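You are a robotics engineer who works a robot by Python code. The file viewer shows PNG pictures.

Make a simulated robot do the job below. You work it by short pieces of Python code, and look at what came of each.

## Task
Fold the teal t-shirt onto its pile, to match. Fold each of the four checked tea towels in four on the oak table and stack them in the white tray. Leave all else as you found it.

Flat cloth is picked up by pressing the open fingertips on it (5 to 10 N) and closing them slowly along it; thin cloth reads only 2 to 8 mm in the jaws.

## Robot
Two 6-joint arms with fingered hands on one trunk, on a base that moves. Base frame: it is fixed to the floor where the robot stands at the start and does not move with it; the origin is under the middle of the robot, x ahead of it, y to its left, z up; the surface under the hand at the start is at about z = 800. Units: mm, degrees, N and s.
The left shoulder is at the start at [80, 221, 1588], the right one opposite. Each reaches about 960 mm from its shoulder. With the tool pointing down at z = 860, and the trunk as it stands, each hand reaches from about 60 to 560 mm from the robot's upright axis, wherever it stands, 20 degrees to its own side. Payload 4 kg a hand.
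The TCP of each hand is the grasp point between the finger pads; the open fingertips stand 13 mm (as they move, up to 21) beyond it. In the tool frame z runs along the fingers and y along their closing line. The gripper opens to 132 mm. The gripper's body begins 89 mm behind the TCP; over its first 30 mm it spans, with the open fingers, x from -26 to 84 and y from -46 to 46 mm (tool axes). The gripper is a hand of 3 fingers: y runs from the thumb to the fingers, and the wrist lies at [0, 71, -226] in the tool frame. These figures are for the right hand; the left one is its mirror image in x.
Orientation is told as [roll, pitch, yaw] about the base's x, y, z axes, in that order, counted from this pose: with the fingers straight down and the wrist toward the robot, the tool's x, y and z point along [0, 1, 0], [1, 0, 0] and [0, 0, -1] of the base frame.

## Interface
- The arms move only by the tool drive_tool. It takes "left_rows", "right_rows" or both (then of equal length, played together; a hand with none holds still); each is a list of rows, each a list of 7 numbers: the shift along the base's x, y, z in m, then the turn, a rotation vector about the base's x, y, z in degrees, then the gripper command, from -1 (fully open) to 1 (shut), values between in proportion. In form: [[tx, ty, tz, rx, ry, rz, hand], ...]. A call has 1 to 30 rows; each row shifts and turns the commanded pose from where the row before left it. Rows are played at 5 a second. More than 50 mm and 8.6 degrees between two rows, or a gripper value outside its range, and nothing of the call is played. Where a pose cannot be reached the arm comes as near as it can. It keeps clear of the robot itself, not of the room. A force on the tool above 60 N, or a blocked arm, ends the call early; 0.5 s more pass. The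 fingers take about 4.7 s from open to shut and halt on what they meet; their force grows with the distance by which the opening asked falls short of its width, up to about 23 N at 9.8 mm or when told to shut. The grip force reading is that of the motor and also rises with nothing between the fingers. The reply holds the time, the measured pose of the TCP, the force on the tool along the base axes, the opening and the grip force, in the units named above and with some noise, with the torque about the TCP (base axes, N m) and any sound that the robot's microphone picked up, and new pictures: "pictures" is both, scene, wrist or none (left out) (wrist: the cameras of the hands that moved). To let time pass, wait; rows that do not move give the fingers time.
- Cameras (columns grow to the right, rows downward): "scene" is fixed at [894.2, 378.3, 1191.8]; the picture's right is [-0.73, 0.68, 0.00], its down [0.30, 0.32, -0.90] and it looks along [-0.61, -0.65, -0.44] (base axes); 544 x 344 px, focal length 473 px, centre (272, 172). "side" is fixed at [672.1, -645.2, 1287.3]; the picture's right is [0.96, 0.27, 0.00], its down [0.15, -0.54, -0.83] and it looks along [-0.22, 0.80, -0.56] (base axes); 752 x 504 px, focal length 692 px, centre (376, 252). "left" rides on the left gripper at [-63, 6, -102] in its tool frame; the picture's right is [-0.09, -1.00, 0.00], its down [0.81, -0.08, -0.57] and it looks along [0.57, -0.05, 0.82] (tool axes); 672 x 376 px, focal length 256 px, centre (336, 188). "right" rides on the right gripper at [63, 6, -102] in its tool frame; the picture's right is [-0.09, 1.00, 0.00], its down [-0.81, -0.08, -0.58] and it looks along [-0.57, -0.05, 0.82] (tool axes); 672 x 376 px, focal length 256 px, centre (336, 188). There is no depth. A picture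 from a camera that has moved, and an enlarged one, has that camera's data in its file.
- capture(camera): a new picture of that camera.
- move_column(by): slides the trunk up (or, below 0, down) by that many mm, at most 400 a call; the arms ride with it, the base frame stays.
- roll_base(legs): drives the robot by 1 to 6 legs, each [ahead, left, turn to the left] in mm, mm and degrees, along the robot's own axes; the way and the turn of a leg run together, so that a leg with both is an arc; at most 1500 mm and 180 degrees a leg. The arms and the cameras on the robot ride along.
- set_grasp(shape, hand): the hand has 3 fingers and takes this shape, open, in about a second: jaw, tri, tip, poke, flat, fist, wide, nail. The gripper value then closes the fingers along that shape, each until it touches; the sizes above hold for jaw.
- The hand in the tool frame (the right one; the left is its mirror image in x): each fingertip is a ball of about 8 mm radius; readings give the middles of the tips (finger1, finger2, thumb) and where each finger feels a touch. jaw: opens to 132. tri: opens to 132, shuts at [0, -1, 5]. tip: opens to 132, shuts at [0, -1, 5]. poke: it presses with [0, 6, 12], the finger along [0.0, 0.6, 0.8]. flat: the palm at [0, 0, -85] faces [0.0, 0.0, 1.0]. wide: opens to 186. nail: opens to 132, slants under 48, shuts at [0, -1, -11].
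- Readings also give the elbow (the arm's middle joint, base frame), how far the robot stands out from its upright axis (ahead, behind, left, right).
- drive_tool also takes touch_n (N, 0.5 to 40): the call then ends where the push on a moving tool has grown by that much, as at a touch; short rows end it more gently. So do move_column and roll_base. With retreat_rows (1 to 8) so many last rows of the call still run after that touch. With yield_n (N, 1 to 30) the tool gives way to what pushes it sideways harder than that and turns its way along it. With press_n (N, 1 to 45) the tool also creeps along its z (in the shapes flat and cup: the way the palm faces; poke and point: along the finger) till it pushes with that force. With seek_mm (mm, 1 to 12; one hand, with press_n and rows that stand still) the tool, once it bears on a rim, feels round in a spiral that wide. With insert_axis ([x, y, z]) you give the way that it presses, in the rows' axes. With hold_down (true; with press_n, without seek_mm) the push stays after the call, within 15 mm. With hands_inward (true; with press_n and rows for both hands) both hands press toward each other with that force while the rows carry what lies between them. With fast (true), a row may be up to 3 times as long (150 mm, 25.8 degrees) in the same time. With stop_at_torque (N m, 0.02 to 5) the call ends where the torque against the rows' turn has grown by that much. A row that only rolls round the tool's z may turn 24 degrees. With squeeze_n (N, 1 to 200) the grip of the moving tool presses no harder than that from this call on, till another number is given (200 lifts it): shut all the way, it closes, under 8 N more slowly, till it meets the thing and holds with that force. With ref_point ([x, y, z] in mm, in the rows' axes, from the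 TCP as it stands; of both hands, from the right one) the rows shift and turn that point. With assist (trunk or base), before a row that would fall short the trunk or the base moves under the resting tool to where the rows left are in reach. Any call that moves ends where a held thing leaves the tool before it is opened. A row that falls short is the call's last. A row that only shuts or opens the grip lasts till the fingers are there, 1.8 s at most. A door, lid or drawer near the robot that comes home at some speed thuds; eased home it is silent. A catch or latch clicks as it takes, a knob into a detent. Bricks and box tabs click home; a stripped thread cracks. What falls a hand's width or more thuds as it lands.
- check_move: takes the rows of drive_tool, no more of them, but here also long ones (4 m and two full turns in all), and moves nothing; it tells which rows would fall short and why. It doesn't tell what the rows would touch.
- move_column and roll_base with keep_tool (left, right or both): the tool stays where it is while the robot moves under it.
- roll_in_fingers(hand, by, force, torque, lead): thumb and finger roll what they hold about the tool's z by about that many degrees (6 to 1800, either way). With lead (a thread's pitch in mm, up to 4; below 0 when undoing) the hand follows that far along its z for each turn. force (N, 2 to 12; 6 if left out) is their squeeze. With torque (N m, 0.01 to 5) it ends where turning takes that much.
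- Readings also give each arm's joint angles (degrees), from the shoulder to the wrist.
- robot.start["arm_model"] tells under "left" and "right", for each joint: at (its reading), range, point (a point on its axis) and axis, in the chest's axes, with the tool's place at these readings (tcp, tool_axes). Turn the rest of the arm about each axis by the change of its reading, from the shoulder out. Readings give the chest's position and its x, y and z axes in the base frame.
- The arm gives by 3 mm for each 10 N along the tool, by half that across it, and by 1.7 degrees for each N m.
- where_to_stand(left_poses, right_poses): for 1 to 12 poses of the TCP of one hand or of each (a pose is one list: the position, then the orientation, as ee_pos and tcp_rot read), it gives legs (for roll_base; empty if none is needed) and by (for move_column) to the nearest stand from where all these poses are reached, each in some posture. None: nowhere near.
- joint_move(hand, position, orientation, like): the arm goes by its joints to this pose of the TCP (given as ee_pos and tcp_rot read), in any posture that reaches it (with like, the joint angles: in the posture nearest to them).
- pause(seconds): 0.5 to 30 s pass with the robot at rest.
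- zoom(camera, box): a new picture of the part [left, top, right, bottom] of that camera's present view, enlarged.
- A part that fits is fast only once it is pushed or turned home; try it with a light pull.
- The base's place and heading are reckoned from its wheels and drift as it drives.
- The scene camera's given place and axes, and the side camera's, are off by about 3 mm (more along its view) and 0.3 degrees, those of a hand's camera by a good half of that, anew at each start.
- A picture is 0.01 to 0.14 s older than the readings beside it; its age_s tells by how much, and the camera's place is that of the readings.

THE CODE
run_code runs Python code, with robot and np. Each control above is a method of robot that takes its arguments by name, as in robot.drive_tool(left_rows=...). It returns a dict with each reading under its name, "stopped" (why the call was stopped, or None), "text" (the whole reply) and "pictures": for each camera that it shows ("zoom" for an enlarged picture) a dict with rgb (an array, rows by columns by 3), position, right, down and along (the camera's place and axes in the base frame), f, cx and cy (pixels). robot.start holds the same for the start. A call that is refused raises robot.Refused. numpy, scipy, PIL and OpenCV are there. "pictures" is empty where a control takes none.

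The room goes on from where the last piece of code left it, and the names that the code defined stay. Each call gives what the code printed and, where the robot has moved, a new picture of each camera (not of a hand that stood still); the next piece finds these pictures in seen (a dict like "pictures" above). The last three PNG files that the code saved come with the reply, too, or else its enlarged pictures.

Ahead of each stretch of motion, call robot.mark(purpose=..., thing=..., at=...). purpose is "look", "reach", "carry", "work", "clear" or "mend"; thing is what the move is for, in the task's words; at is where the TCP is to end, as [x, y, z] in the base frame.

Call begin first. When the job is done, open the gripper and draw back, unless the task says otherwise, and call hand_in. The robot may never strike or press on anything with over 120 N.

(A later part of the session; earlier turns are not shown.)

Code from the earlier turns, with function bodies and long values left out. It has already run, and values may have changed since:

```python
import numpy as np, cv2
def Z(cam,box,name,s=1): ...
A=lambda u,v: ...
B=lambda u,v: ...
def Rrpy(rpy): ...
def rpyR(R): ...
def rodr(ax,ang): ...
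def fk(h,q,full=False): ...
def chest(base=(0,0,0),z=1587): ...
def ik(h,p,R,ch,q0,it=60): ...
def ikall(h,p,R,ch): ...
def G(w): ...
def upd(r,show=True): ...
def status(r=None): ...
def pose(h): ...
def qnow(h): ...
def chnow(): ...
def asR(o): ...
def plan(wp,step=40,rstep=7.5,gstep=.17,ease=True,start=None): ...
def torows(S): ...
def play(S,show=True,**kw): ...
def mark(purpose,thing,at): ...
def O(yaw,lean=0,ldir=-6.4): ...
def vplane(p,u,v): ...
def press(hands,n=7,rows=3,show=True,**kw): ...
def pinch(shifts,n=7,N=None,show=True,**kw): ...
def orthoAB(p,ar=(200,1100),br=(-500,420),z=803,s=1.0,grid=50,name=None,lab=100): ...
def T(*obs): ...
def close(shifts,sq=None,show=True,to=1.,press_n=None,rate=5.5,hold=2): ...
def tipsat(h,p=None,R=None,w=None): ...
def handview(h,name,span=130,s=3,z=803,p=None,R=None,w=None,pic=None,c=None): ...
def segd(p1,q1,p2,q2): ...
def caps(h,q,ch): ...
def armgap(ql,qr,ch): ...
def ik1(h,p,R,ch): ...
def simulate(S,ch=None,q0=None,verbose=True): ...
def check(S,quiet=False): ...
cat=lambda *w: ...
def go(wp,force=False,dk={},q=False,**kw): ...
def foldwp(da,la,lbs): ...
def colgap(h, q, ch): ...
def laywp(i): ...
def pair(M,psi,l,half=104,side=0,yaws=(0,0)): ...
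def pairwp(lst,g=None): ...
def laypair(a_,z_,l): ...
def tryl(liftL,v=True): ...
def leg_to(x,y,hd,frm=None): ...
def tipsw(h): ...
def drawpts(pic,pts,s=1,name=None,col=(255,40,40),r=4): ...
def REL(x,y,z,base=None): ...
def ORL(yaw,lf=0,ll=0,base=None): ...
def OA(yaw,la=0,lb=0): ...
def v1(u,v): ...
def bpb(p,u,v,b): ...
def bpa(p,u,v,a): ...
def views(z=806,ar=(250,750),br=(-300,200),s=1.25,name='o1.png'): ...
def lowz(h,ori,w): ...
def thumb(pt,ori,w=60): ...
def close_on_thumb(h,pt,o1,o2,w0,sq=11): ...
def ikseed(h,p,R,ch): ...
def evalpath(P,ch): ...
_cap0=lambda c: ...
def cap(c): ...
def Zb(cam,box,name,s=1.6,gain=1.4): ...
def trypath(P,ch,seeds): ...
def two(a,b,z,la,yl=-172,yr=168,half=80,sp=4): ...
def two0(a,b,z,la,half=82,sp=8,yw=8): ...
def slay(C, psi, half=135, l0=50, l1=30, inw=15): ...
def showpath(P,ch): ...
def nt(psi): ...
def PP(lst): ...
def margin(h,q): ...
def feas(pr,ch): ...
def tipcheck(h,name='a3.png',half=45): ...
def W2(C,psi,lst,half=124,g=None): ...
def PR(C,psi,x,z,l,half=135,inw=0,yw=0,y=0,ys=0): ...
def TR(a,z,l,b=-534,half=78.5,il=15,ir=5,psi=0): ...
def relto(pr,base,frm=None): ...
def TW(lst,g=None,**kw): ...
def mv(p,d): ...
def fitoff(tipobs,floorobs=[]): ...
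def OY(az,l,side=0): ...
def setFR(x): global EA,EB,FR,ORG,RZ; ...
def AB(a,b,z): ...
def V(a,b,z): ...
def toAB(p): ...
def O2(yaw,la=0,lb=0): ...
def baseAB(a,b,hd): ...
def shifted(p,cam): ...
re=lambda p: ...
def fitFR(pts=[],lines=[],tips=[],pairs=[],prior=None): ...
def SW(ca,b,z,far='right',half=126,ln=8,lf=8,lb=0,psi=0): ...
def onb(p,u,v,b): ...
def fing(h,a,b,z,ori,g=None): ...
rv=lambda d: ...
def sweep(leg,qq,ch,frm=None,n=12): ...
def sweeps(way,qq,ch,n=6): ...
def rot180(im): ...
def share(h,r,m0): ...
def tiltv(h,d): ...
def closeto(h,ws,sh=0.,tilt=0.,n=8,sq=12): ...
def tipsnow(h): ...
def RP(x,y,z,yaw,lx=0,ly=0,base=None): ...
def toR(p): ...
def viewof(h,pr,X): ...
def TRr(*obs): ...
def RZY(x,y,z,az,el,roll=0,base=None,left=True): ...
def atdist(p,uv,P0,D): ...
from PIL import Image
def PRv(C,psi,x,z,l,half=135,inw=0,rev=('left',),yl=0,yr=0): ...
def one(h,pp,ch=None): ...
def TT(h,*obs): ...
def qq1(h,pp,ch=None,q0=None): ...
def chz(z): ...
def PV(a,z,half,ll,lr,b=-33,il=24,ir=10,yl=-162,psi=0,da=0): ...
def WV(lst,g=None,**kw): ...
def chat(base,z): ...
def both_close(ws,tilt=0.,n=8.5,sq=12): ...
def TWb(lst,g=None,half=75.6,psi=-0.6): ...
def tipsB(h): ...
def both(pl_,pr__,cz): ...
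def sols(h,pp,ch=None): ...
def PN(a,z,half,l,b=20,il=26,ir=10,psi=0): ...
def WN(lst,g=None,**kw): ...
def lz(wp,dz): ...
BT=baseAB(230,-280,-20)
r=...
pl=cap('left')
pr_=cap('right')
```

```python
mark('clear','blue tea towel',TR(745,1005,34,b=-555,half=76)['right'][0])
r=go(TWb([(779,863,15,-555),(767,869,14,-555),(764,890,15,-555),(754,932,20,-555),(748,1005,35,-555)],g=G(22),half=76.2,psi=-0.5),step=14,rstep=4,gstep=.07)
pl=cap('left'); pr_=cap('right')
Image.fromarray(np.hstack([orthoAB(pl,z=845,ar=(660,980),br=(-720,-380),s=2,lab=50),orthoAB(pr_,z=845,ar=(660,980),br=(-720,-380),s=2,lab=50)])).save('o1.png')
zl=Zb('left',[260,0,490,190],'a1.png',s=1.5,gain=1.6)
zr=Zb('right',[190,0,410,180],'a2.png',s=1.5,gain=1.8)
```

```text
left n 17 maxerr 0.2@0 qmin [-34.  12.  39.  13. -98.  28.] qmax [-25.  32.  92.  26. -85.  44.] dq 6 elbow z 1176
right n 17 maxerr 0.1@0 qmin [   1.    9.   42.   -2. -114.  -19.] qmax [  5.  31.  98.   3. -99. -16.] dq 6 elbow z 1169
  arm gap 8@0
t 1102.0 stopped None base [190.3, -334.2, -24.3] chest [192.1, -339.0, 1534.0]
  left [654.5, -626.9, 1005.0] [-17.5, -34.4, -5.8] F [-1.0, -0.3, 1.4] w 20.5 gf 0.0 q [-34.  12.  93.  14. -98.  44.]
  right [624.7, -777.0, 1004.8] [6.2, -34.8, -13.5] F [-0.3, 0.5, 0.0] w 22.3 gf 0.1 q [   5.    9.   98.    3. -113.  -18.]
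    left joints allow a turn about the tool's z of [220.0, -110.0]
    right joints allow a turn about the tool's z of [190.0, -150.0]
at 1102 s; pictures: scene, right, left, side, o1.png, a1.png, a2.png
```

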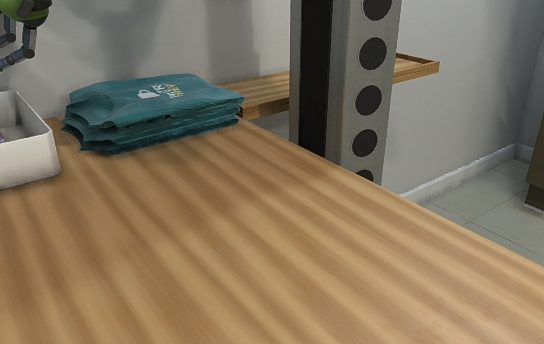

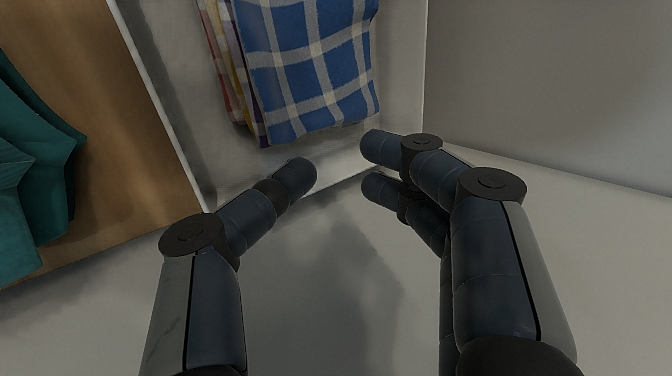

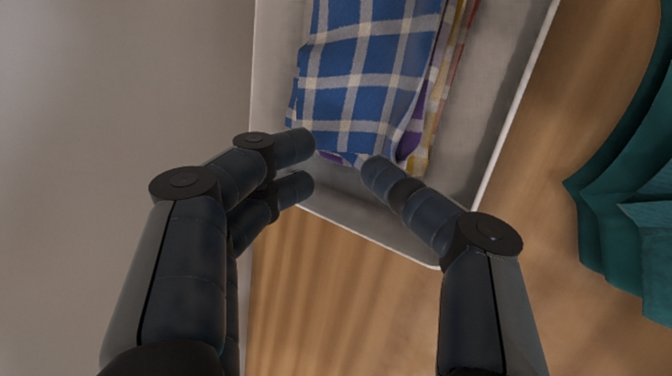

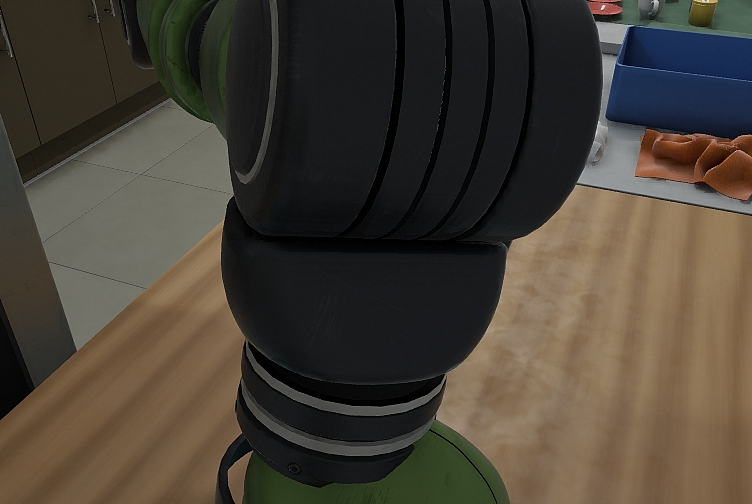

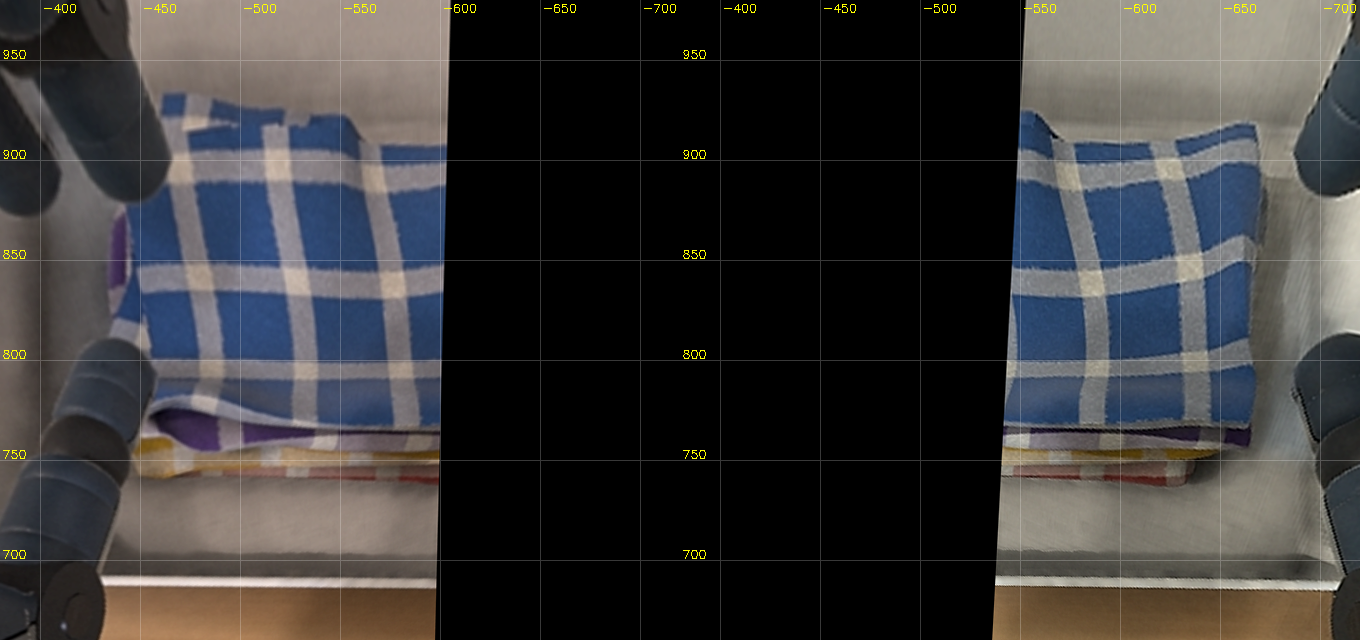

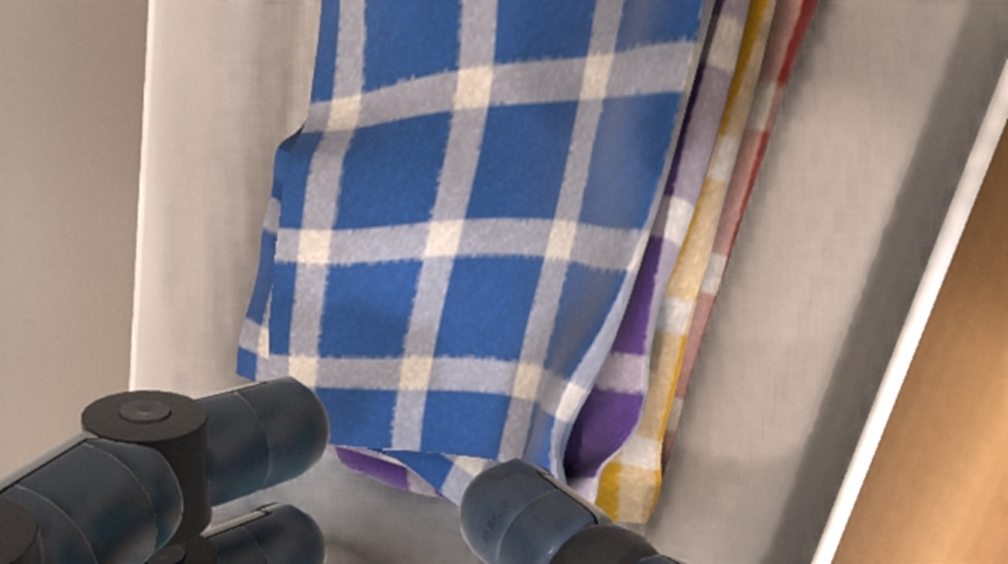

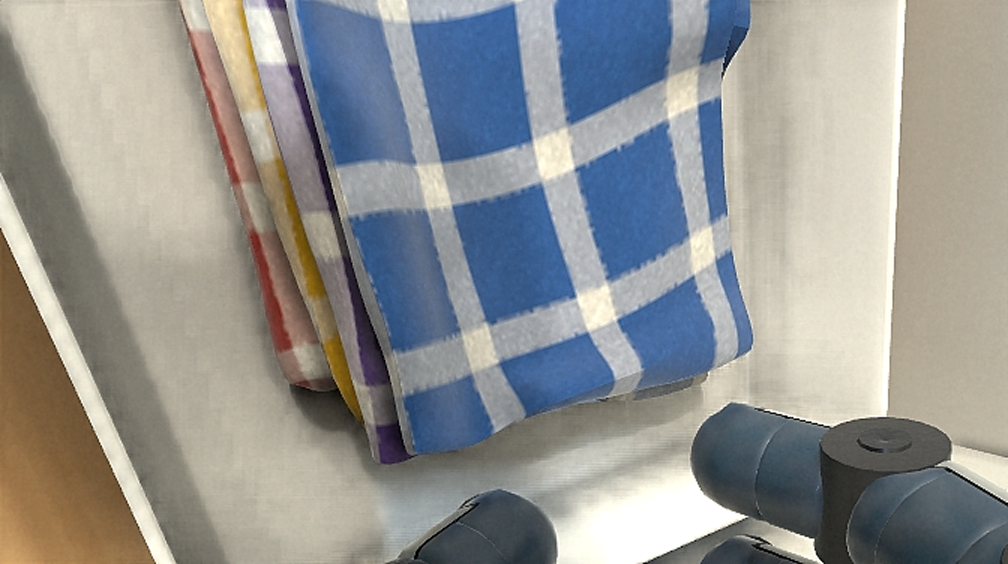

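```python
wp={'left':[RP(450,120,1040,0,48,-15)+(-1.,)],'right':[RP(450,-150,1040,0,48,15)+(-1.,)]}
mark('clear','the stacked tea towels',wp['right'][0][0])
r=go(wp,step=30,rstep=6,gstep=.14)
zr=Zb('right',[200,0,500,220],'a1.png',s=1.5,gain=1.7)
zc=Zb('scene',[0,55,260,195],'a2.png',s=1.8,gain=1.25)
zl=Zb('left',[170,0,470,130],'a3.png',s=1.5,gain=1.5)
```

```text
left n 13 maxerr 0.2@1 qmin [ -33.  -18.   92.   12. -100.    7.] qmax [ -9.  12. 126.  14. -98.  44.] dq 4 elbow z 1157
right n 13 maxerr 0.1@13 qmin [  -3.  -19.   97.    3. -113.  -19.] qmax [  5.   9. 127.  14. -99.   1.] dq 3 elbow z 1157
  arm gap 12@0
t 1105.0 stopped None base [190.2, -334.2, -24.3] chest [190.2, -337.0, 1534.0]
  left [649.3, -409.3, 1040.0] [-20.0, -47.4, -15.6] F [-0.8, -0.7, 2.1] w 131.6 gf 0.2 q [ -9. -18. 126.  13. -98.   6.]
  right [538.1, -655.0, 1040.1] [19.8, -47.5, -33.0] F [0.1, 0.6, 0.7] w 131.2 gf 0.1 q [ -3. -19. 127.  14. -99.   1.]
    left joints allow a turn about the tool's z of [180.0, -160.0]
    right joints allow a turn about the tool's z of [160.0, -170.0]
at 1105 s; pictures: scene, right, left, side, a1.png, a2.png, a3.png
```

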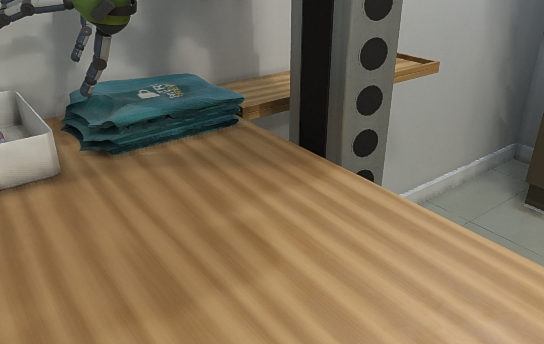

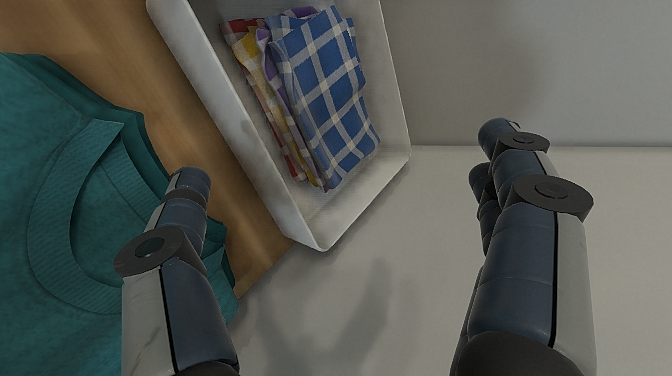

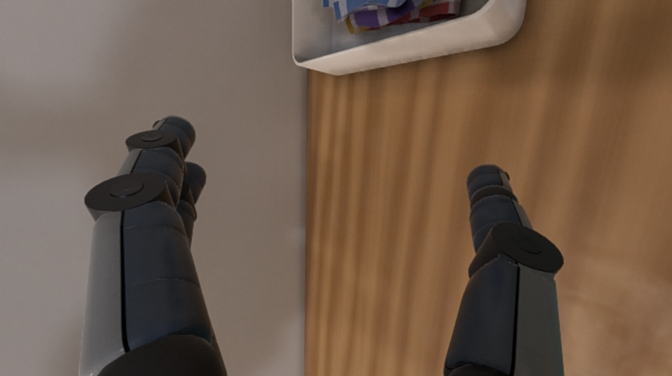

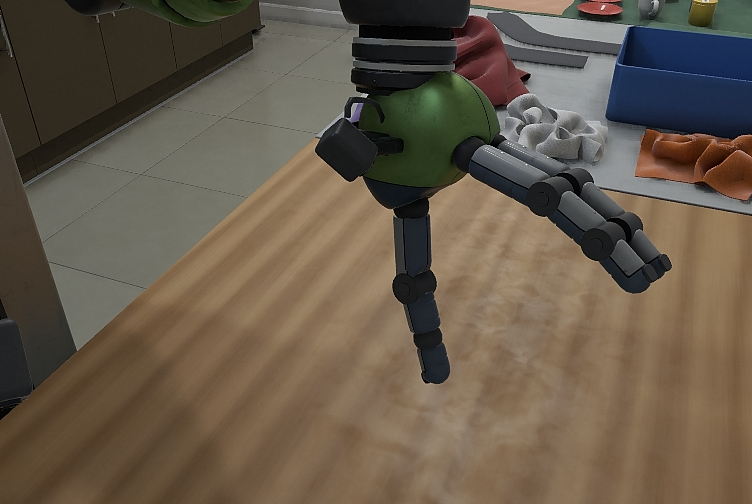

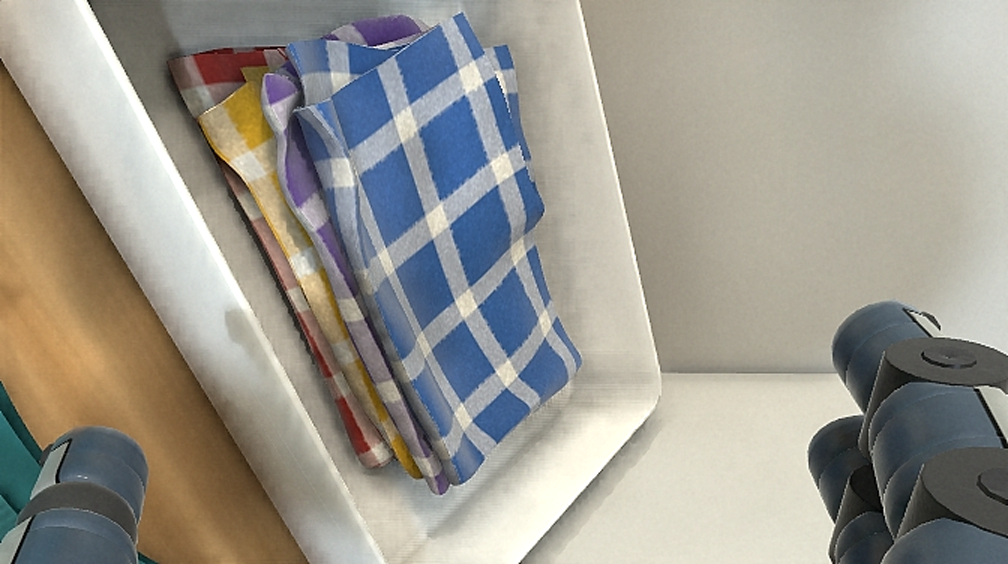

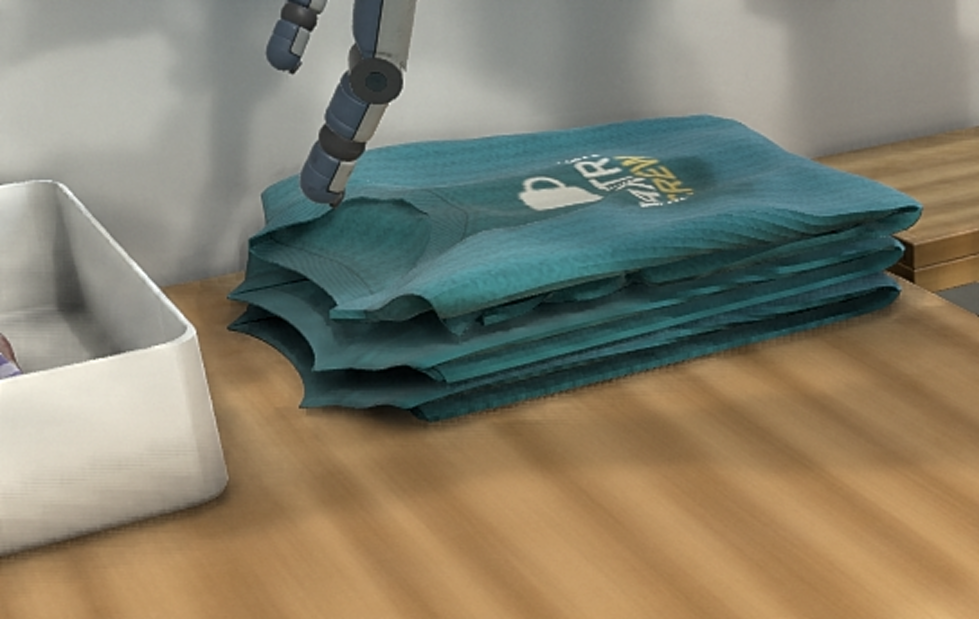

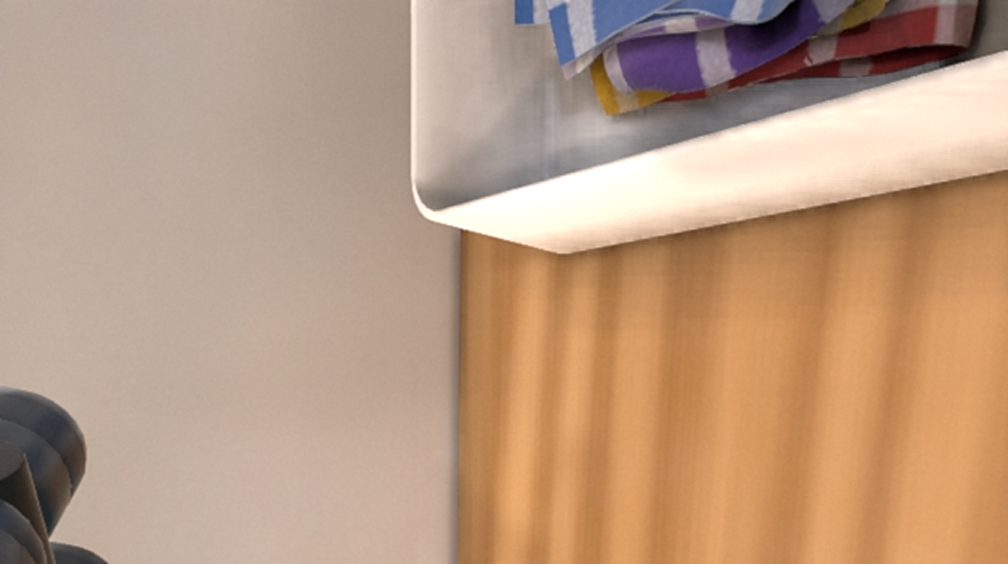

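```python
BE=baseAB(-120,-130,-6.4)
mark('clear','the table',AB(330,-280,1040))
r=robot.roll_base(legs=[leg_to(*BE)]); upd(r)
s0=robot.start['pictures']; print(list(s0.keys()))
a_=np.hstack([s0['scene']['rgb'],robot.capture(camera='scene')['pictures']['scene']['rgb']]); Image.fromarray(a_).save('a1.png')
if 'side' in s0:
    b_=np.hstack([s0['side']['rgb'],robot.capture(camera='side')['pictures']['side']['rgb']]); Image.fromarray(b_).save('a2.png')
```

```text
t 1107.7 stopped None base [-151.3, -120.4, -11.6] chest [-148.8, -120.9, 1534.0]
  left [314.3, -93.0, 1039.2] [-19.9, -47.3, -3.3] F [-1.3, -0.3, 1.8] w 131.6 gf 0.1 q [ -9. -18. 126.  13. -98.   6.]
  right [258.3, -356.9, 1039.1] [19.8, -47.3, -20.6] F [-0.2, 1.4, 0.8] w 131.9 gf 0.0 q [ -3. -19. 127.  14. -99.   1.]
['scene', 'right', 'left', 'side']
at 1108 s; pictures: scene, right, left, side, a1.png, a2.png
```

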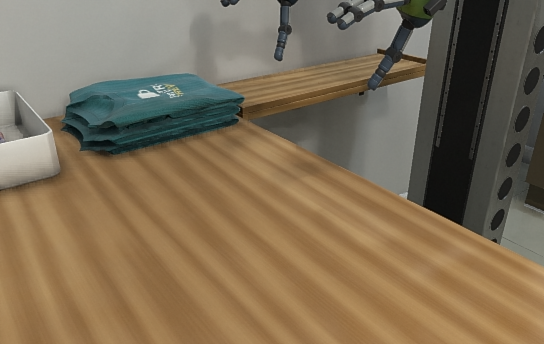

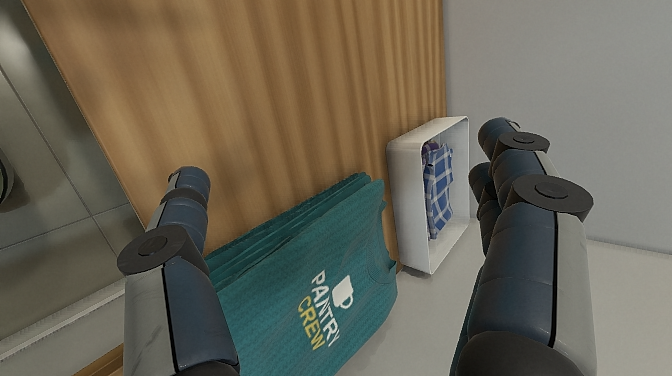

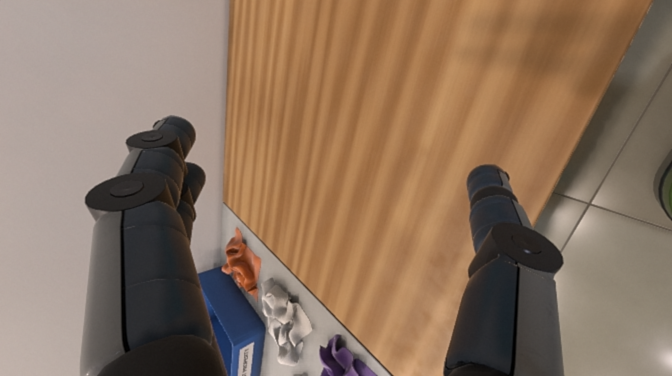

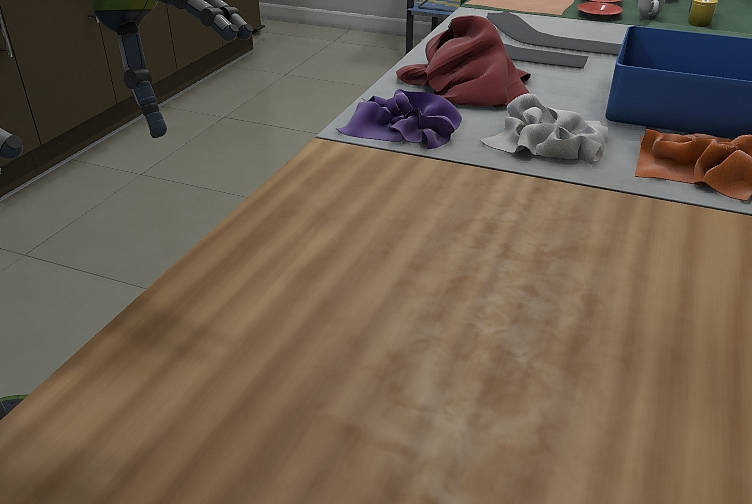

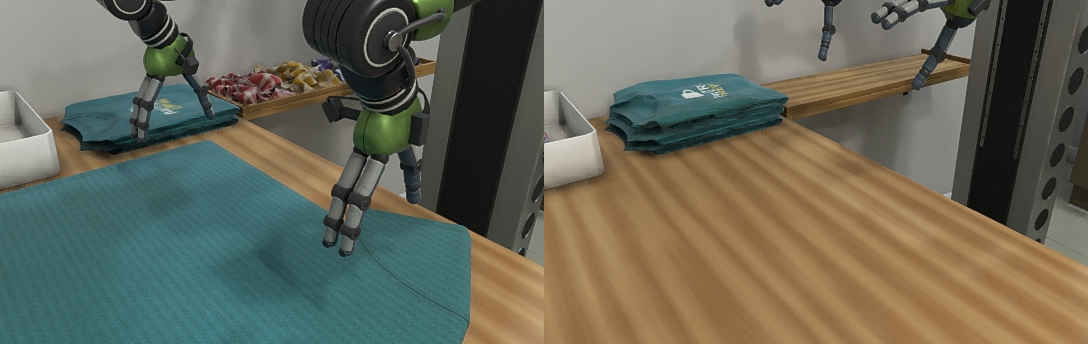

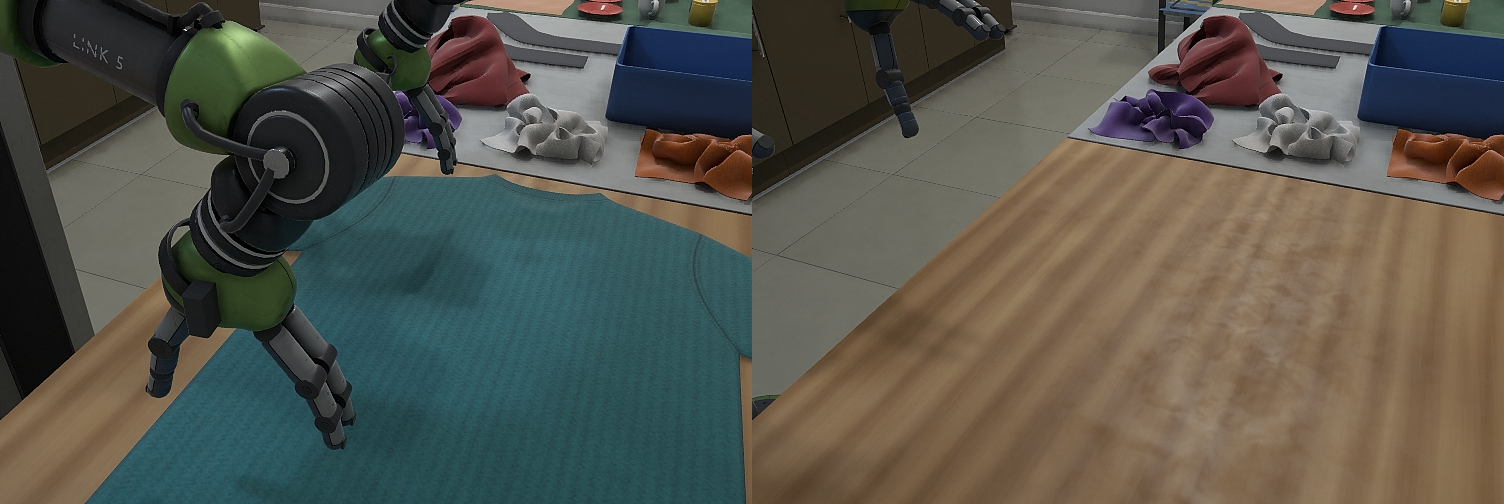

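Request:
hand_in()

```text
Handed in.
```

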